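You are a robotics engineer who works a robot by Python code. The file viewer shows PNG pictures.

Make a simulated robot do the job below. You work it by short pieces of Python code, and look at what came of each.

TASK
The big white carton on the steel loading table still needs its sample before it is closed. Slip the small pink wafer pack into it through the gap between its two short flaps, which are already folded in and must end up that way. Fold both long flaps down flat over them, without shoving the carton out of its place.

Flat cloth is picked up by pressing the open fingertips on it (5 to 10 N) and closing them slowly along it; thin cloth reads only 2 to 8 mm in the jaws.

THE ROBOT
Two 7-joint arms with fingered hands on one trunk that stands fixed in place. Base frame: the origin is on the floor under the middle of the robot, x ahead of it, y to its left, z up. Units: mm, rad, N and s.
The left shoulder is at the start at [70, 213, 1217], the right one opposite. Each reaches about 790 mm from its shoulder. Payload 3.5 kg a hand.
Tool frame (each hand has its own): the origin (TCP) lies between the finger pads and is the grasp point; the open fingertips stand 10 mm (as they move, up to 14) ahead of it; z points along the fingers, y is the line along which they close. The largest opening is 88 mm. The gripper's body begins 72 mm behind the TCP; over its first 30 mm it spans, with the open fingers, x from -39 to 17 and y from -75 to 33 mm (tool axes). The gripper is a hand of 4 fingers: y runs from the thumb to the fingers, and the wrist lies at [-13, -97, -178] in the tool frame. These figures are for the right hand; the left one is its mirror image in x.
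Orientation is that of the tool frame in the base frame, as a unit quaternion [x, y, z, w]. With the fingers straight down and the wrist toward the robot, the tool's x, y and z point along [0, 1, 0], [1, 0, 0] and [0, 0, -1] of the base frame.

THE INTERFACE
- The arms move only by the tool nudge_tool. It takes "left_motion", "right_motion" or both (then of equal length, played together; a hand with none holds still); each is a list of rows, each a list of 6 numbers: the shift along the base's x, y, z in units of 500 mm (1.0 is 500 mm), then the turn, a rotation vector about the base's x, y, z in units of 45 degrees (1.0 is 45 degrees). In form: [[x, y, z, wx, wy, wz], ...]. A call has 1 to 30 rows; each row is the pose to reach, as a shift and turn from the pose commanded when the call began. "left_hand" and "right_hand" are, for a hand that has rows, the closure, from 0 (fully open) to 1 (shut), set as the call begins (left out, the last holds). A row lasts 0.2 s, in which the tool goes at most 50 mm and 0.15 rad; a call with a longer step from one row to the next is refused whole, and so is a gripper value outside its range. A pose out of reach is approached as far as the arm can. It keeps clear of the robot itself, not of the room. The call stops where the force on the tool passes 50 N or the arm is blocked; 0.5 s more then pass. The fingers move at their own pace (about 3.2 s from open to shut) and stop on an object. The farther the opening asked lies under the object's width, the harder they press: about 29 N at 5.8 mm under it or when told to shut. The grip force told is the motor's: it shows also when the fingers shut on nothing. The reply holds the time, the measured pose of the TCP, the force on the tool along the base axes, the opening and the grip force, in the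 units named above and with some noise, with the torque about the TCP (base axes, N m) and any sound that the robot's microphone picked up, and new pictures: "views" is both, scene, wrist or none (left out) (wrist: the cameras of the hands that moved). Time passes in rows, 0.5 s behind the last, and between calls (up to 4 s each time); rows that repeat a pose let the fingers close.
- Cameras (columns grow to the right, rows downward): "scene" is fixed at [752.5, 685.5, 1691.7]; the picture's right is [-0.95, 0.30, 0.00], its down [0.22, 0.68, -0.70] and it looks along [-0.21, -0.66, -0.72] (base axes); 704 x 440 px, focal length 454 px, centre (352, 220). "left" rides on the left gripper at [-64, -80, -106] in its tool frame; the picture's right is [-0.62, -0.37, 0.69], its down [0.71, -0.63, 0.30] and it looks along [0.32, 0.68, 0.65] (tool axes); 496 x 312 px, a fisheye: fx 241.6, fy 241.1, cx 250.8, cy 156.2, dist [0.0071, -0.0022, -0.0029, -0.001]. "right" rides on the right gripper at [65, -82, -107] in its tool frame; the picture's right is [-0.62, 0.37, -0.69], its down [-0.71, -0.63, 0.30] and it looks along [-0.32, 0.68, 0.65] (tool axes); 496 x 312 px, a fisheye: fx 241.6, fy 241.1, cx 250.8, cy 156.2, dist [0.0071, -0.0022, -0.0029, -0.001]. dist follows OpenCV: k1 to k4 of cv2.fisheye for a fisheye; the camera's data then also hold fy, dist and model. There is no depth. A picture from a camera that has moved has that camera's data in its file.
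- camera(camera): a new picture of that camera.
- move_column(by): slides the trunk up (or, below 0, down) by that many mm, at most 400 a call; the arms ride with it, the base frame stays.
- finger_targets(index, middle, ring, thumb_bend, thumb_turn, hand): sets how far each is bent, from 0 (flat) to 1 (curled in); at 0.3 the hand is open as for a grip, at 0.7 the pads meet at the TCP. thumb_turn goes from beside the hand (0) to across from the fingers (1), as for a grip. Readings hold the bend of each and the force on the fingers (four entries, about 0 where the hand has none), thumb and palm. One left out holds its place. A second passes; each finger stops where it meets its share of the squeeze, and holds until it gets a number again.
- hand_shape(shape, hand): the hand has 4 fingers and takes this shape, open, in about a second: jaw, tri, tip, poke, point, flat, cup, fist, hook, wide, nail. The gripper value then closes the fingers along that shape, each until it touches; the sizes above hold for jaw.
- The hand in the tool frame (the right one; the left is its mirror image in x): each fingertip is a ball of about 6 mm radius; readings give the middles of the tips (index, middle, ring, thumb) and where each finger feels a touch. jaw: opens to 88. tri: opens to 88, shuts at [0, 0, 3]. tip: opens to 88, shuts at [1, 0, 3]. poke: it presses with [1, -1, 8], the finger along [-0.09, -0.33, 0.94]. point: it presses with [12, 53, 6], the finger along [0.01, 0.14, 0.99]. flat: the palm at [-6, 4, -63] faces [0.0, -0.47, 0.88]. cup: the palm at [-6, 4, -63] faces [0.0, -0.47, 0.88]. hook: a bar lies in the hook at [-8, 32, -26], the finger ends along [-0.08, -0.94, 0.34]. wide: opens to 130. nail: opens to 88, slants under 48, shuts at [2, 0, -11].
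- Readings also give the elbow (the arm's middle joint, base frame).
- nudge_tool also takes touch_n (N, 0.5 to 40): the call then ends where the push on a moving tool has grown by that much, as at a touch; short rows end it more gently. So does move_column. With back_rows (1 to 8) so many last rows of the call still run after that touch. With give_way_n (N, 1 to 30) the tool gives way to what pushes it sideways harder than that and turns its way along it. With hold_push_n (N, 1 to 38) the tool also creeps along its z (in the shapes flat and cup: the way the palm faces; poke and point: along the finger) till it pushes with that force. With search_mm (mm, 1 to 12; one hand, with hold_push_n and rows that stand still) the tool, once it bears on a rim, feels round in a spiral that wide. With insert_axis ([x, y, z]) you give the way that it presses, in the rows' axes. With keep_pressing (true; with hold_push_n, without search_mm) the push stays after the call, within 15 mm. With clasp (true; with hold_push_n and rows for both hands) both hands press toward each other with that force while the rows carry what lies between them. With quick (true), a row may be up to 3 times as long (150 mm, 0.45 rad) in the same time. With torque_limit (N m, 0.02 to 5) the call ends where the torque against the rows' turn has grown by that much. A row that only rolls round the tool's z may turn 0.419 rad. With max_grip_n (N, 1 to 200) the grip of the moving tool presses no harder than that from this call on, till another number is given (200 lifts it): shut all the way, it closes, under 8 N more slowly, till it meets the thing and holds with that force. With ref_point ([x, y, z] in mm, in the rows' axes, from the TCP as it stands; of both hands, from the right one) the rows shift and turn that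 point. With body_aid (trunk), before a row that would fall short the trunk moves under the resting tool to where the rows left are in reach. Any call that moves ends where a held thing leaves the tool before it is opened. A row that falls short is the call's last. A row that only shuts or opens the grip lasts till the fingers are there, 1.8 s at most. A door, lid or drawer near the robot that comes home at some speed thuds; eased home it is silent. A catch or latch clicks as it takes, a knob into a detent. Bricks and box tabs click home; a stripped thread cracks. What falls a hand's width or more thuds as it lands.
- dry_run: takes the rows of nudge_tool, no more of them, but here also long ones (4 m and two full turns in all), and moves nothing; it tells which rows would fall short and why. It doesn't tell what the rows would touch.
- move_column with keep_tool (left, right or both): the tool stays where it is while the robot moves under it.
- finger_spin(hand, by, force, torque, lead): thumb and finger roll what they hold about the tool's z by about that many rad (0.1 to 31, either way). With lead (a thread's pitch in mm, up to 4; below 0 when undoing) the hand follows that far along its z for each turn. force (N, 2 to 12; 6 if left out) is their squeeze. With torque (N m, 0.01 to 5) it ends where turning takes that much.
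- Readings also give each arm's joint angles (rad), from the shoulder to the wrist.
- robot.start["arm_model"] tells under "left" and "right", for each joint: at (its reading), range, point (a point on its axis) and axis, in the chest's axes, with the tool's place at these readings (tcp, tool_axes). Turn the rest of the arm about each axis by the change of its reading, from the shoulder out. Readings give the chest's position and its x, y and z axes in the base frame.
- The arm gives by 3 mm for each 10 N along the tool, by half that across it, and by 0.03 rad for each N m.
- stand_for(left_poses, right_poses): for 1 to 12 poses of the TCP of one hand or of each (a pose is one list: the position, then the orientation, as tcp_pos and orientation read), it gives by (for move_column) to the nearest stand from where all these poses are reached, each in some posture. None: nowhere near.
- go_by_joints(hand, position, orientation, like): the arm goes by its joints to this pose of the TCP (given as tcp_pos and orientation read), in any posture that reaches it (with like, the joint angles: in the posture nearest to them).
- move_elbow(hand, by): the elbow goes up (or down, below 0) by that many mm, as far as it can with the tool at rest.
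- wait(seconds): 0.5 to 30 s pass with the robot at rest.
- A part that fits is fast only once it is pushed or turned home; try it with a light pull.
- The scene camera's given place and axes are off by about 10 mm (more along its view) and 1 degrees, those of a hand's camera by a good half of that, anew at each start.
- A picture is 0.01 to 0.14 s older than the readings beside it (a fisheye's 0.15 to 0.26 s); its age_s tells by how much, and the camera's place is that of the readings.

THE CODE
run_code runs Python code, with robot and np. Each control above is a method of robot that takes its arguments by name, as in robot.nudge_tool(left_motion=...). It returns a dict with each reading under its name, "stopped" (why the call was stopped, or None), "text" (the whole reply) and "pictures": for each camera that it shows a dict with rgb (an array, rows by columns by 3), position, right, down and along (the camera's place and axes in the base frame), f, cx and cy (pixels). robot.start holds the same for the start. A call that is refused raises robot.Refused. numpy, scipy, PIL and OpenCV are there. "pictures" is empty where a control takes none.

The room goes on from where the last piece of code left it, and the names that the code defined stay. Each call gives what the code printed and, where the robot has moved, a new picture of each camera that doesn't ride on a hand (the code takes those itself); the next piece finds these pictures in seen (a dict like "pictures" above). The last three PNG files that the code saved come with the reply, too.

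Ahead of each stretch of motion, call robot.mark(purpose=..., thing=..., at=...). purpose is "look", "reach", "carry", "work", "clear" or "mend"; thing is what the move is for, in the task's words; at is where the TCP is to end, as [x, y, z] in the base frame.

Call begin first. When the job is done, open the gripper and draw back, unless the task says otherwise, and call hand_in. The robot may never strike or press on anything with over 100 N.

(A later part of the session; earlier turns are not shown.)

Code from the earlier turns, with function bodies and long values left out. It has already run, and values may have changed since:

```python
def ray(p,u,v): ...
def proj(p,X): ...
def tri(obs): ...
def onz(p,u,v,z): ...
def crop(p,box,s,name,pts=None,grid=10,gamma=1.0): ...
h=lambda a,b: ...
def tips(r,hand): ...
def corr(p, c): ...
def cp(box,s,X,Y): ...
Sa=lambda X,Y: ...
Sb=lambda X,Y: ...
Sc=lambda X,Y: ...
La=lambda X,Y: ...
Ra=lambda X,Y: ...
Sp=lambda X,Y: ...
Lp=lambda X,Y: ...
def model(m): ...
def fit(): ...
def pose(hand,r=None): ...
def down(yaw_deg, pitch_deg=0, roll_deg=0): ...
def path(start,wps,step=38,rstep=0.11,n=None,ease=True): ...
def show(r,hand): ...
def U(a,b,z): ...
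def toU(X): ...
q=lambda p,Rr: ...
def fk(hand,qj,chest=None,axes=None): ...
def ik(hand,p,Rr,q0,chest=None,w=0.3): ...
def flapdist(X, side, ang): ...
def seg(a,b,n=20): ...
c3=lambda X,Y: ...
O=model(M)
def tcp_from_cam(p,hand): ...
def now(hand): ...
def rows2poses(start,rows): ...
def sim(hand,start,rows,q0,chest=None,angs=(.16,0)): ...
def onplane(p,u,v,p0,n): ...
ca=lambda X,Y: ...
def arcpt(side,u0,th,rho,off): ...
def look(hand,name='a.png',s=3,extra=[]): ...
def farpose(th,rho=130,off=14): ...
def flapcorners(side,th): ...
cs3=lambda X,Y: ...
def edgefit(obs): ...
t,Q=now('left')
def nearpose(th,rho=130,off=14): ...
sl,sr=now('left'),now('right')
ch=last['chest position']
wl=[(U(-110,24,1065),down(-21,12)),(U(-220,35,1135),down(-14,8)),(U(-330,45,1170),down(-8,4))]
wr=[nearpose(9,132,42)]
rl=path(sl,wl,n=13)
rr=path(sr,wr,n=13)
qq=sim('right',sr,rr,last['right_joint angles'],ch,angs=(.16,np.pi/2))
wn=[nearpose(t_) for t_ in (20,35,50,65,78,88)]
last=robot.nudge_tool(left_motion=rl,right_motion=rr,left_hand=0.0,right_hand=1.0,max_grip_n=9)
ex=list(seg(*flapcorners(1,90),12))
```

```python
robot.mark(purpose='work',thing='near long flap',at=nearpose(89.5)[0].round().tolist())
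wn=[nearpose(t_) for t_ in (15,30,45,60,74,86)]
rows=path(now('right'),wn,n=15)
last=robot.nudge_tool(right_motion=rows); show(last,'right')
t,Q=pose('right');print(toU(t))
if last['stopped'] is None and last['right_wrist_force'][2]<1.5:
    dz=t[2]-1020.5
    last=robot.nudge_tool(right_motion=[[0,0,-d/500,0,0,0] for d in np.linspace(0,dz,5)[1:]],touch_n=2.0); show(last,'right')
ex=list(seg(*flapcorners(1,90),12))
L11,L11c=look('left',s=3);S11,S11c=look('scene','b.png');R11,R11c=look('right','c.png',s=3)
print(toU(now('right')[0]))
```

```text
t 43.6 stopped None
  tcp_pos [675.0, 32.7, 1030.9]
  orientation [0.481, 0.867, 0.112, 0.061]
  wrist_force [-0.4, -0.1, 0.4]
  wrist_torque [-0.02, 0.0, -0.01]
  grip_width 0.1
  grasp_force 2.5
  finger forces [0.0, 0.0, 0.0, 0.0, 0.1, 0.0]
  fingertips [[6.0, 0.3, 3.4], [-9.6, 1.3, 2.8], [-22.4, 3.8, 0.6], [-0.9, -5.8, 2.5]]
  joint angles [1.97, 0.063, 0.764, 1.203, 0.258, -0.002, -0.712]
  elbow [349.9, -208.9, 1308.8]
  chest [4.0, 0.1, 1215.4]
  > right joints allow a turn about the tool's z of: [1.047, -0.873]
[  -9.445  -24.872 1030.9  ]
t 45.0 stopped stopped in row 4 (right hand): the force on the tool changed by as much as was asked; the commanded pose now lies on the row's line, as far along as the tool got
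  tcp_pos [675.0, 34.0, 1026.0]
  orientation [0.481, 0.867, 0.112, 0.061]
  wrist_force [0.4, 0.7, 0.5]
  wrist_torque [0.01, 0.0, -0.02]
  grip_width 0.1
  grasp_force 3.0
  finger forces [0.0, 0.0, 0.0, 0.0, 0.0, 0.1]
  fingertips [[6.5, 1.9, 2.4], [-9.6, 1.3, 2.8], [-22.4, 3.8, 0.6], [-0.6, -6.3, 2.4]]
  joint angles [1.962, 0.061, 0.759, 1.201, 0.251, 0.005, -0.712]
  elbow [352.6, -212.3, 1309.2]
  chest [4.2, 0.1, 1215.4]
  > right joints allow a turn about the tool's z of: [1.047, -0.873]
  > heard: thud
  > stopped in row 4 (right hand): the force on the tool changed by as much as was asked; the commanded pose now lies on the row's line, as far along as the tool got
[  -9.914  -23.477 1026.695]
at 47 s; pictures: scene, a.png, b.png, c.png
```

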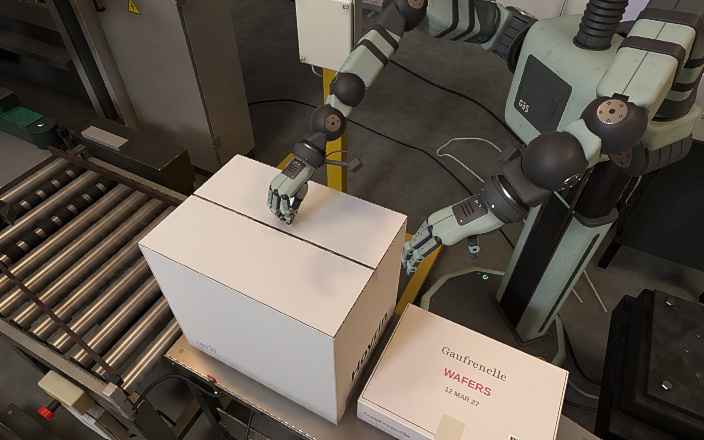

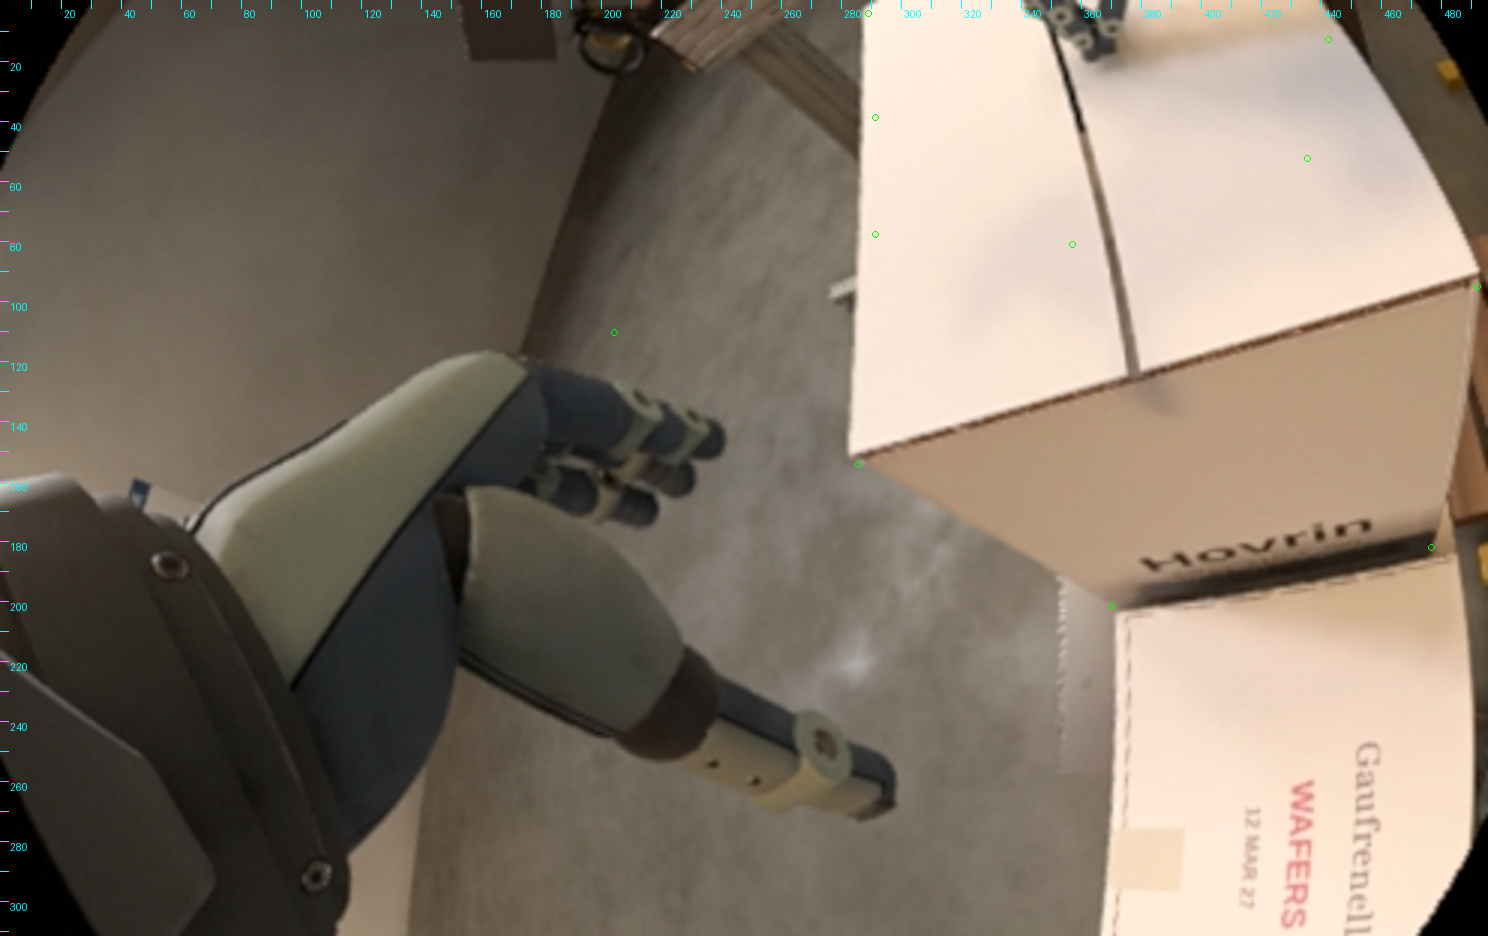

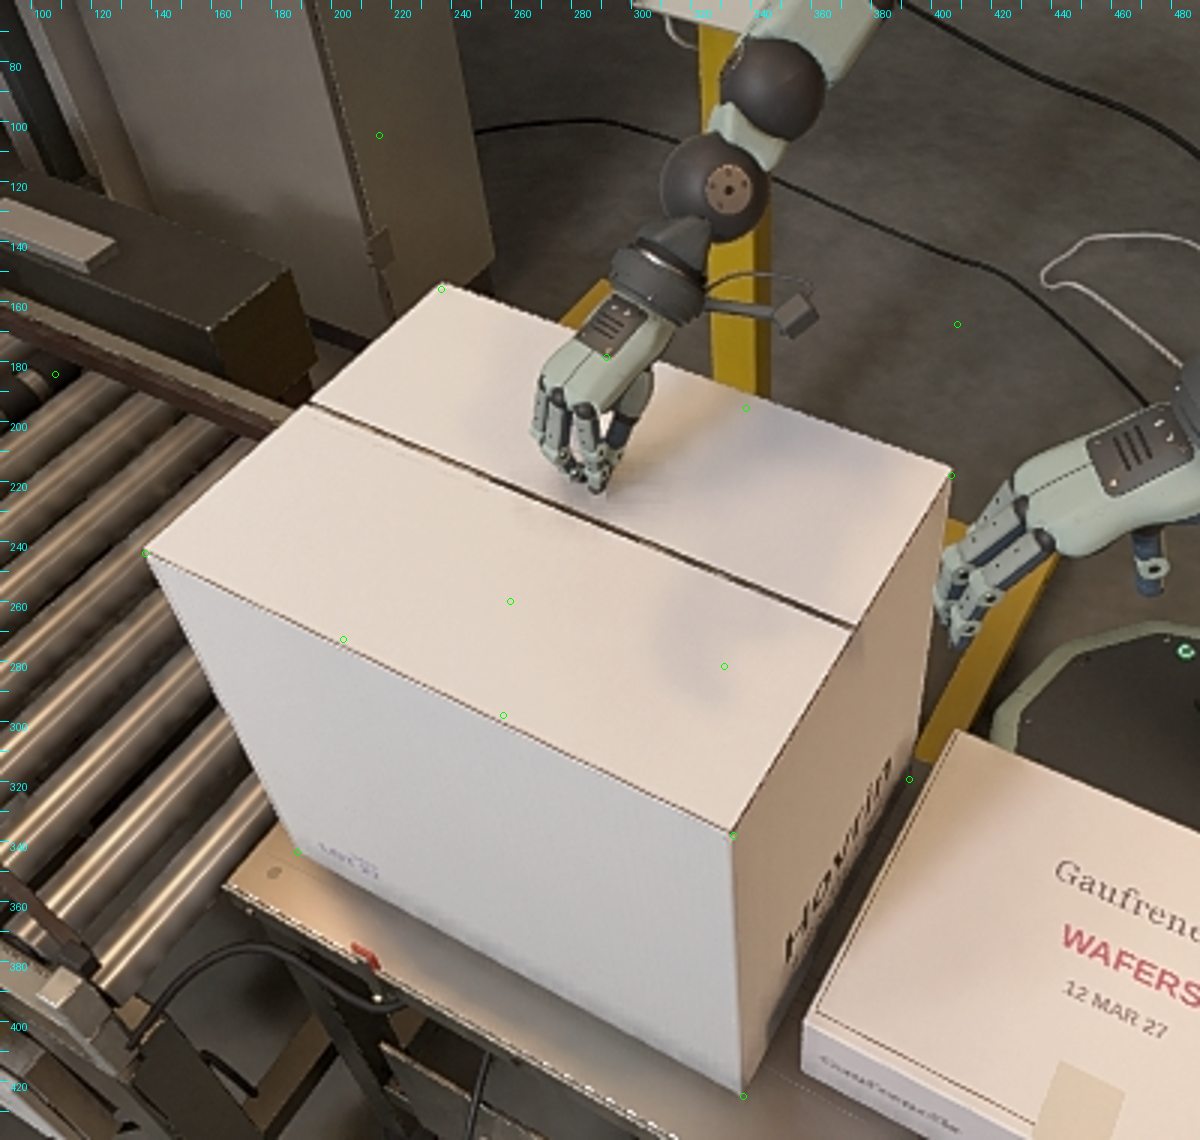

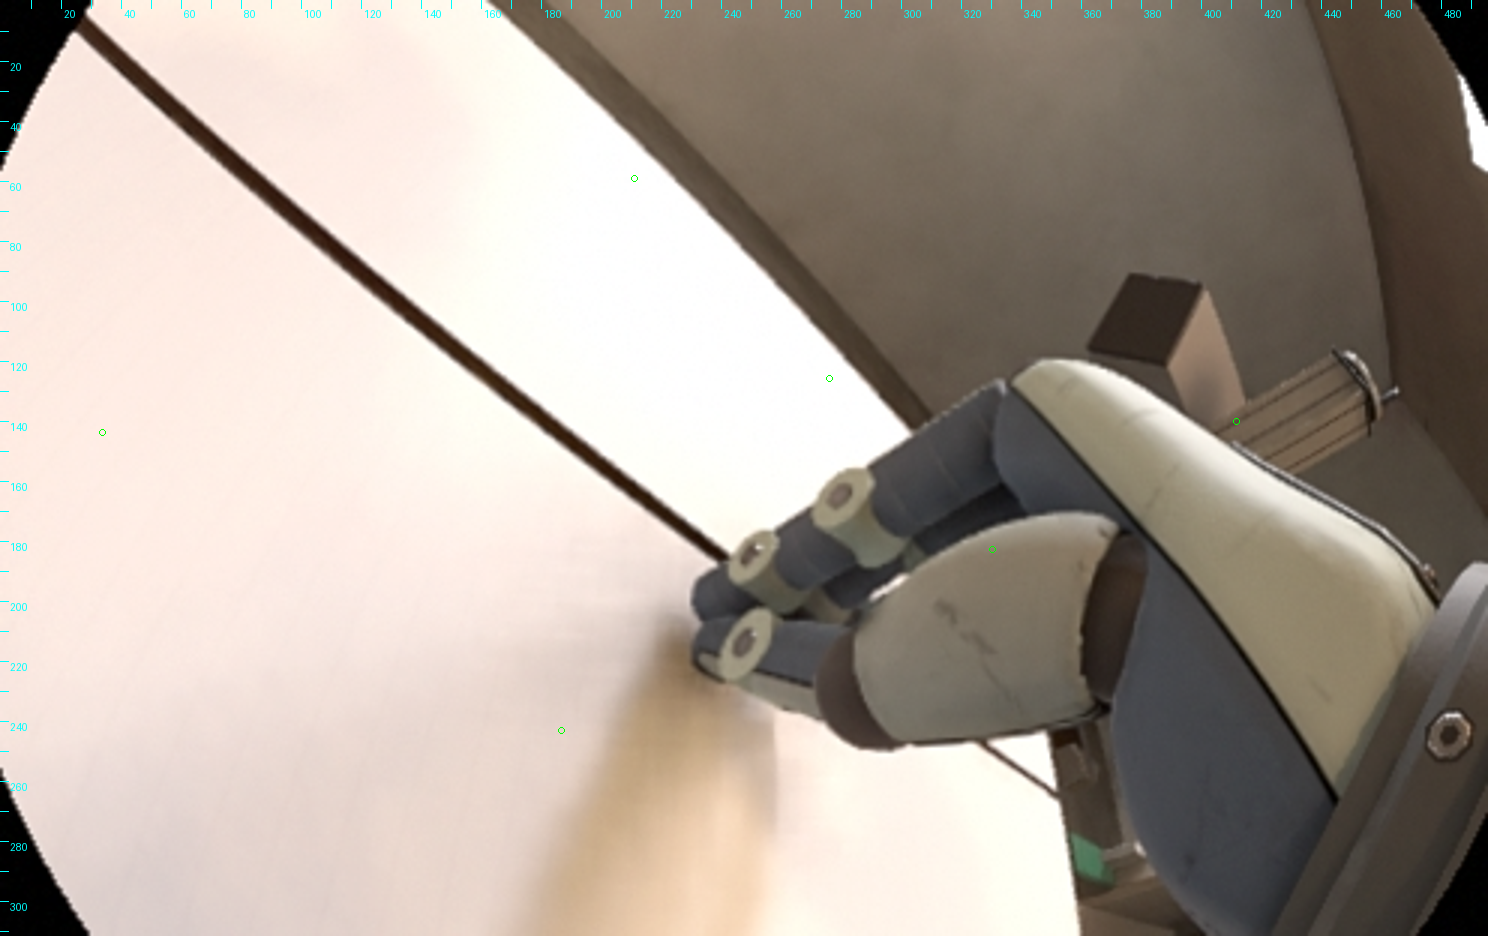

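```python
wr=[(U(-10,-28,1068),down(31,14)),(U(8,-130,1140),down(20,9)),(U(28,-250,1180),down(8,4))]
robot.mark(purpose='clear',thing='big white carton',at=wr[-1][0].round().tolist())
rows=path(now('right'),wr,n=13)
print(robot.dry_run(right_motion=rows)['text'])
last=robot.nudge_tool(right_motion=rows,right_hand=0.0); show(last,'right')
L12,L12c=look('left',s=3);S12,S12c=look('scene','b.png',extra=[O['f1'],O['f2']]);R12,R12c=look('right','c.png',s=2)
```

```text
every row is in reach
right fingertips at the last pose, as now bent (base frame): [[543.0, -149.0, 1177.0], [545.0, -164.0, 1177.0], [548.0, -177.0, 1180.0], [536.0, -156.0, 1176.0]]
t 51.0 stopped None
  tcp_pos [541.6, -154.9, 1179.7]
  orientation [0.654, 0.755, 0.028, 0.023]
  wrist_force [-0.7, 0.2, 0.0]
  wrist_torque [0.02, 0.01, -0.01]
  grip_width 81.8
  grasp_force 0.0
  finger forces [0.1, 0.0, 0.0, 0.0, 0.1, 0.1]
  fingertips [[5.4, 46.2, 2.9], [-8.6, 50.2, 3.2], [-23.0, 51.1, 0.2], [-1.0, -50.3, 0.7]]
  joint angles [2.649, 0.492, 0.738, 1.871, 0.771, -0.154, -0.377]
  elbow [214.7, -334.0, 1439.4]
  chest [3.4, 1.1, 1214.4]
  > right joints allow a turn about the tool's z of: [1.571, -2.618]
at 53 s; pictures: scene, a.png, b.png, c.png
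```

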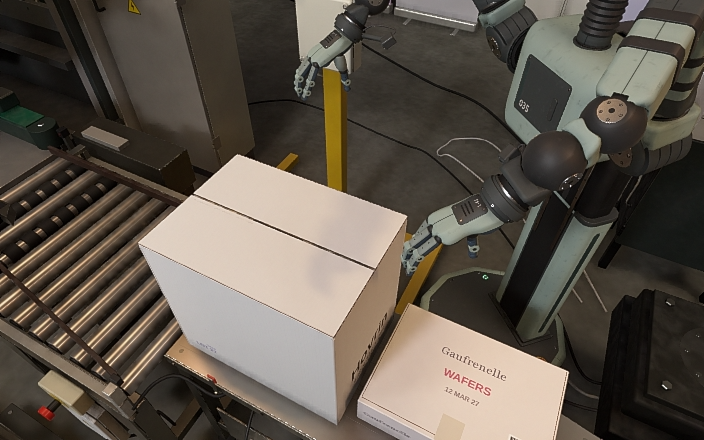

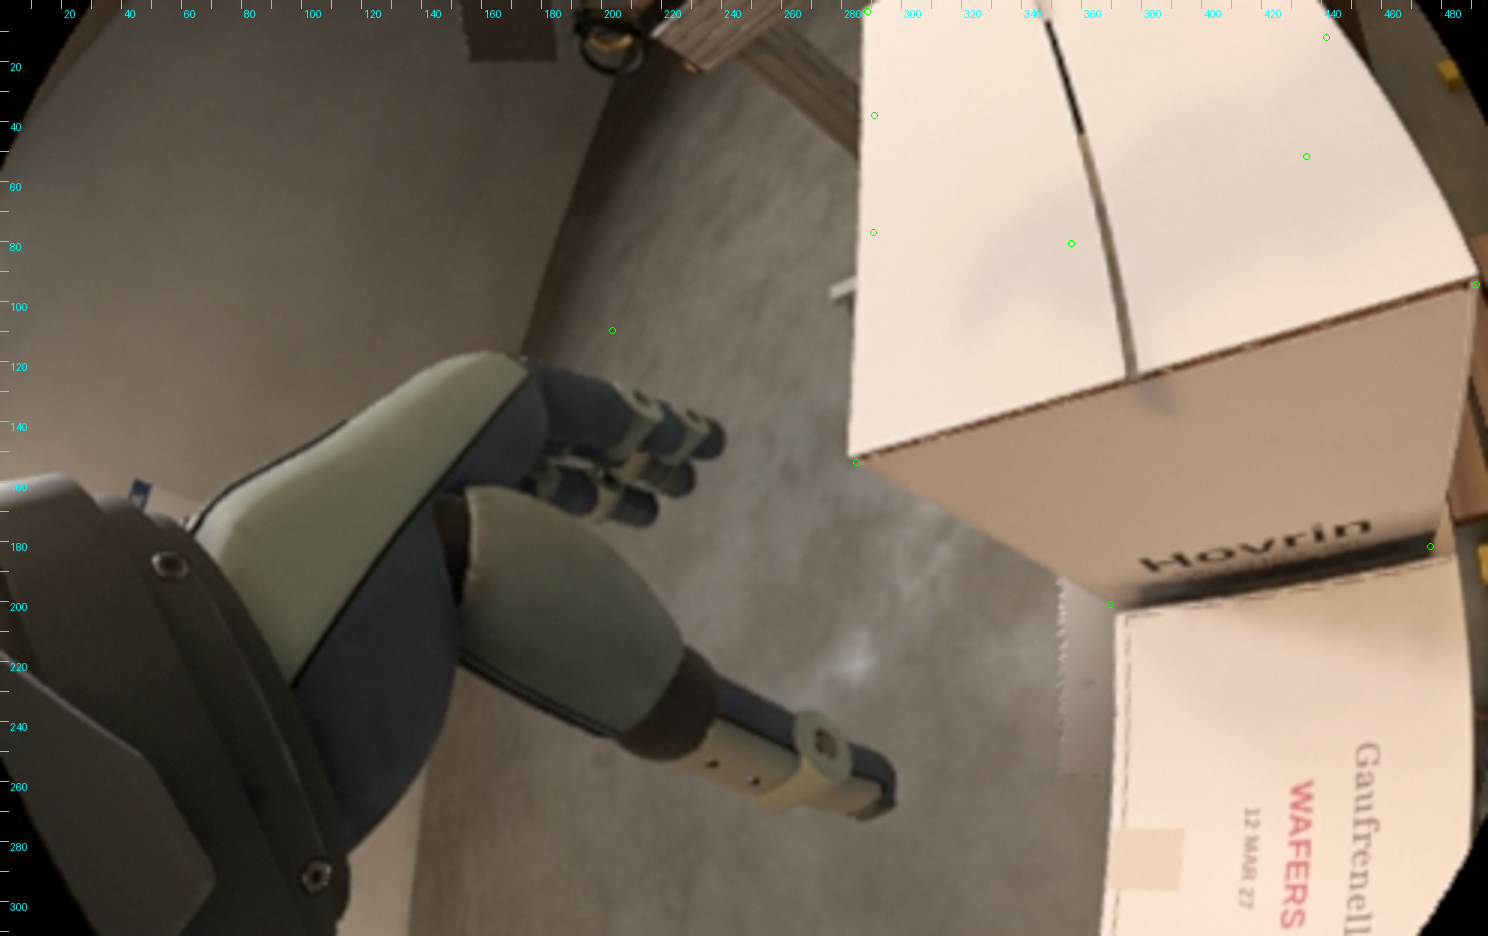

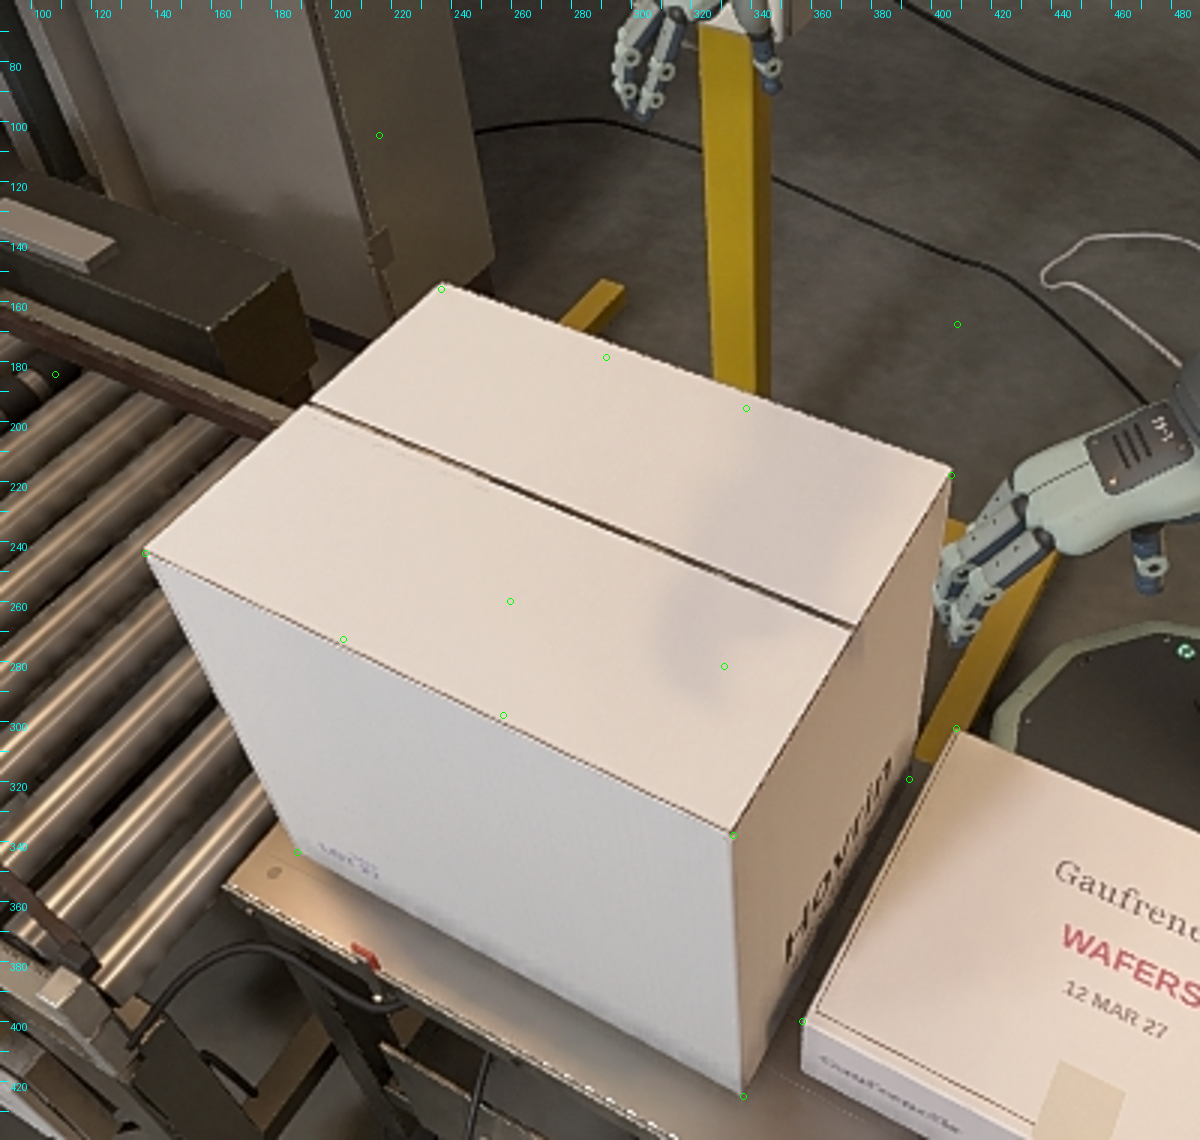

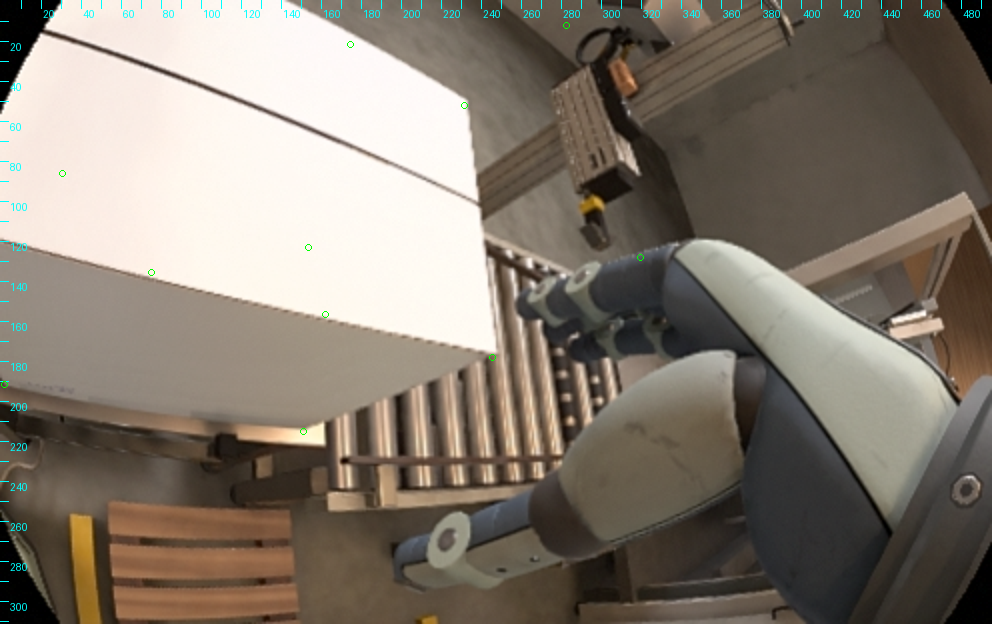

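Request:
hand_in()

```text
Handed in.
```

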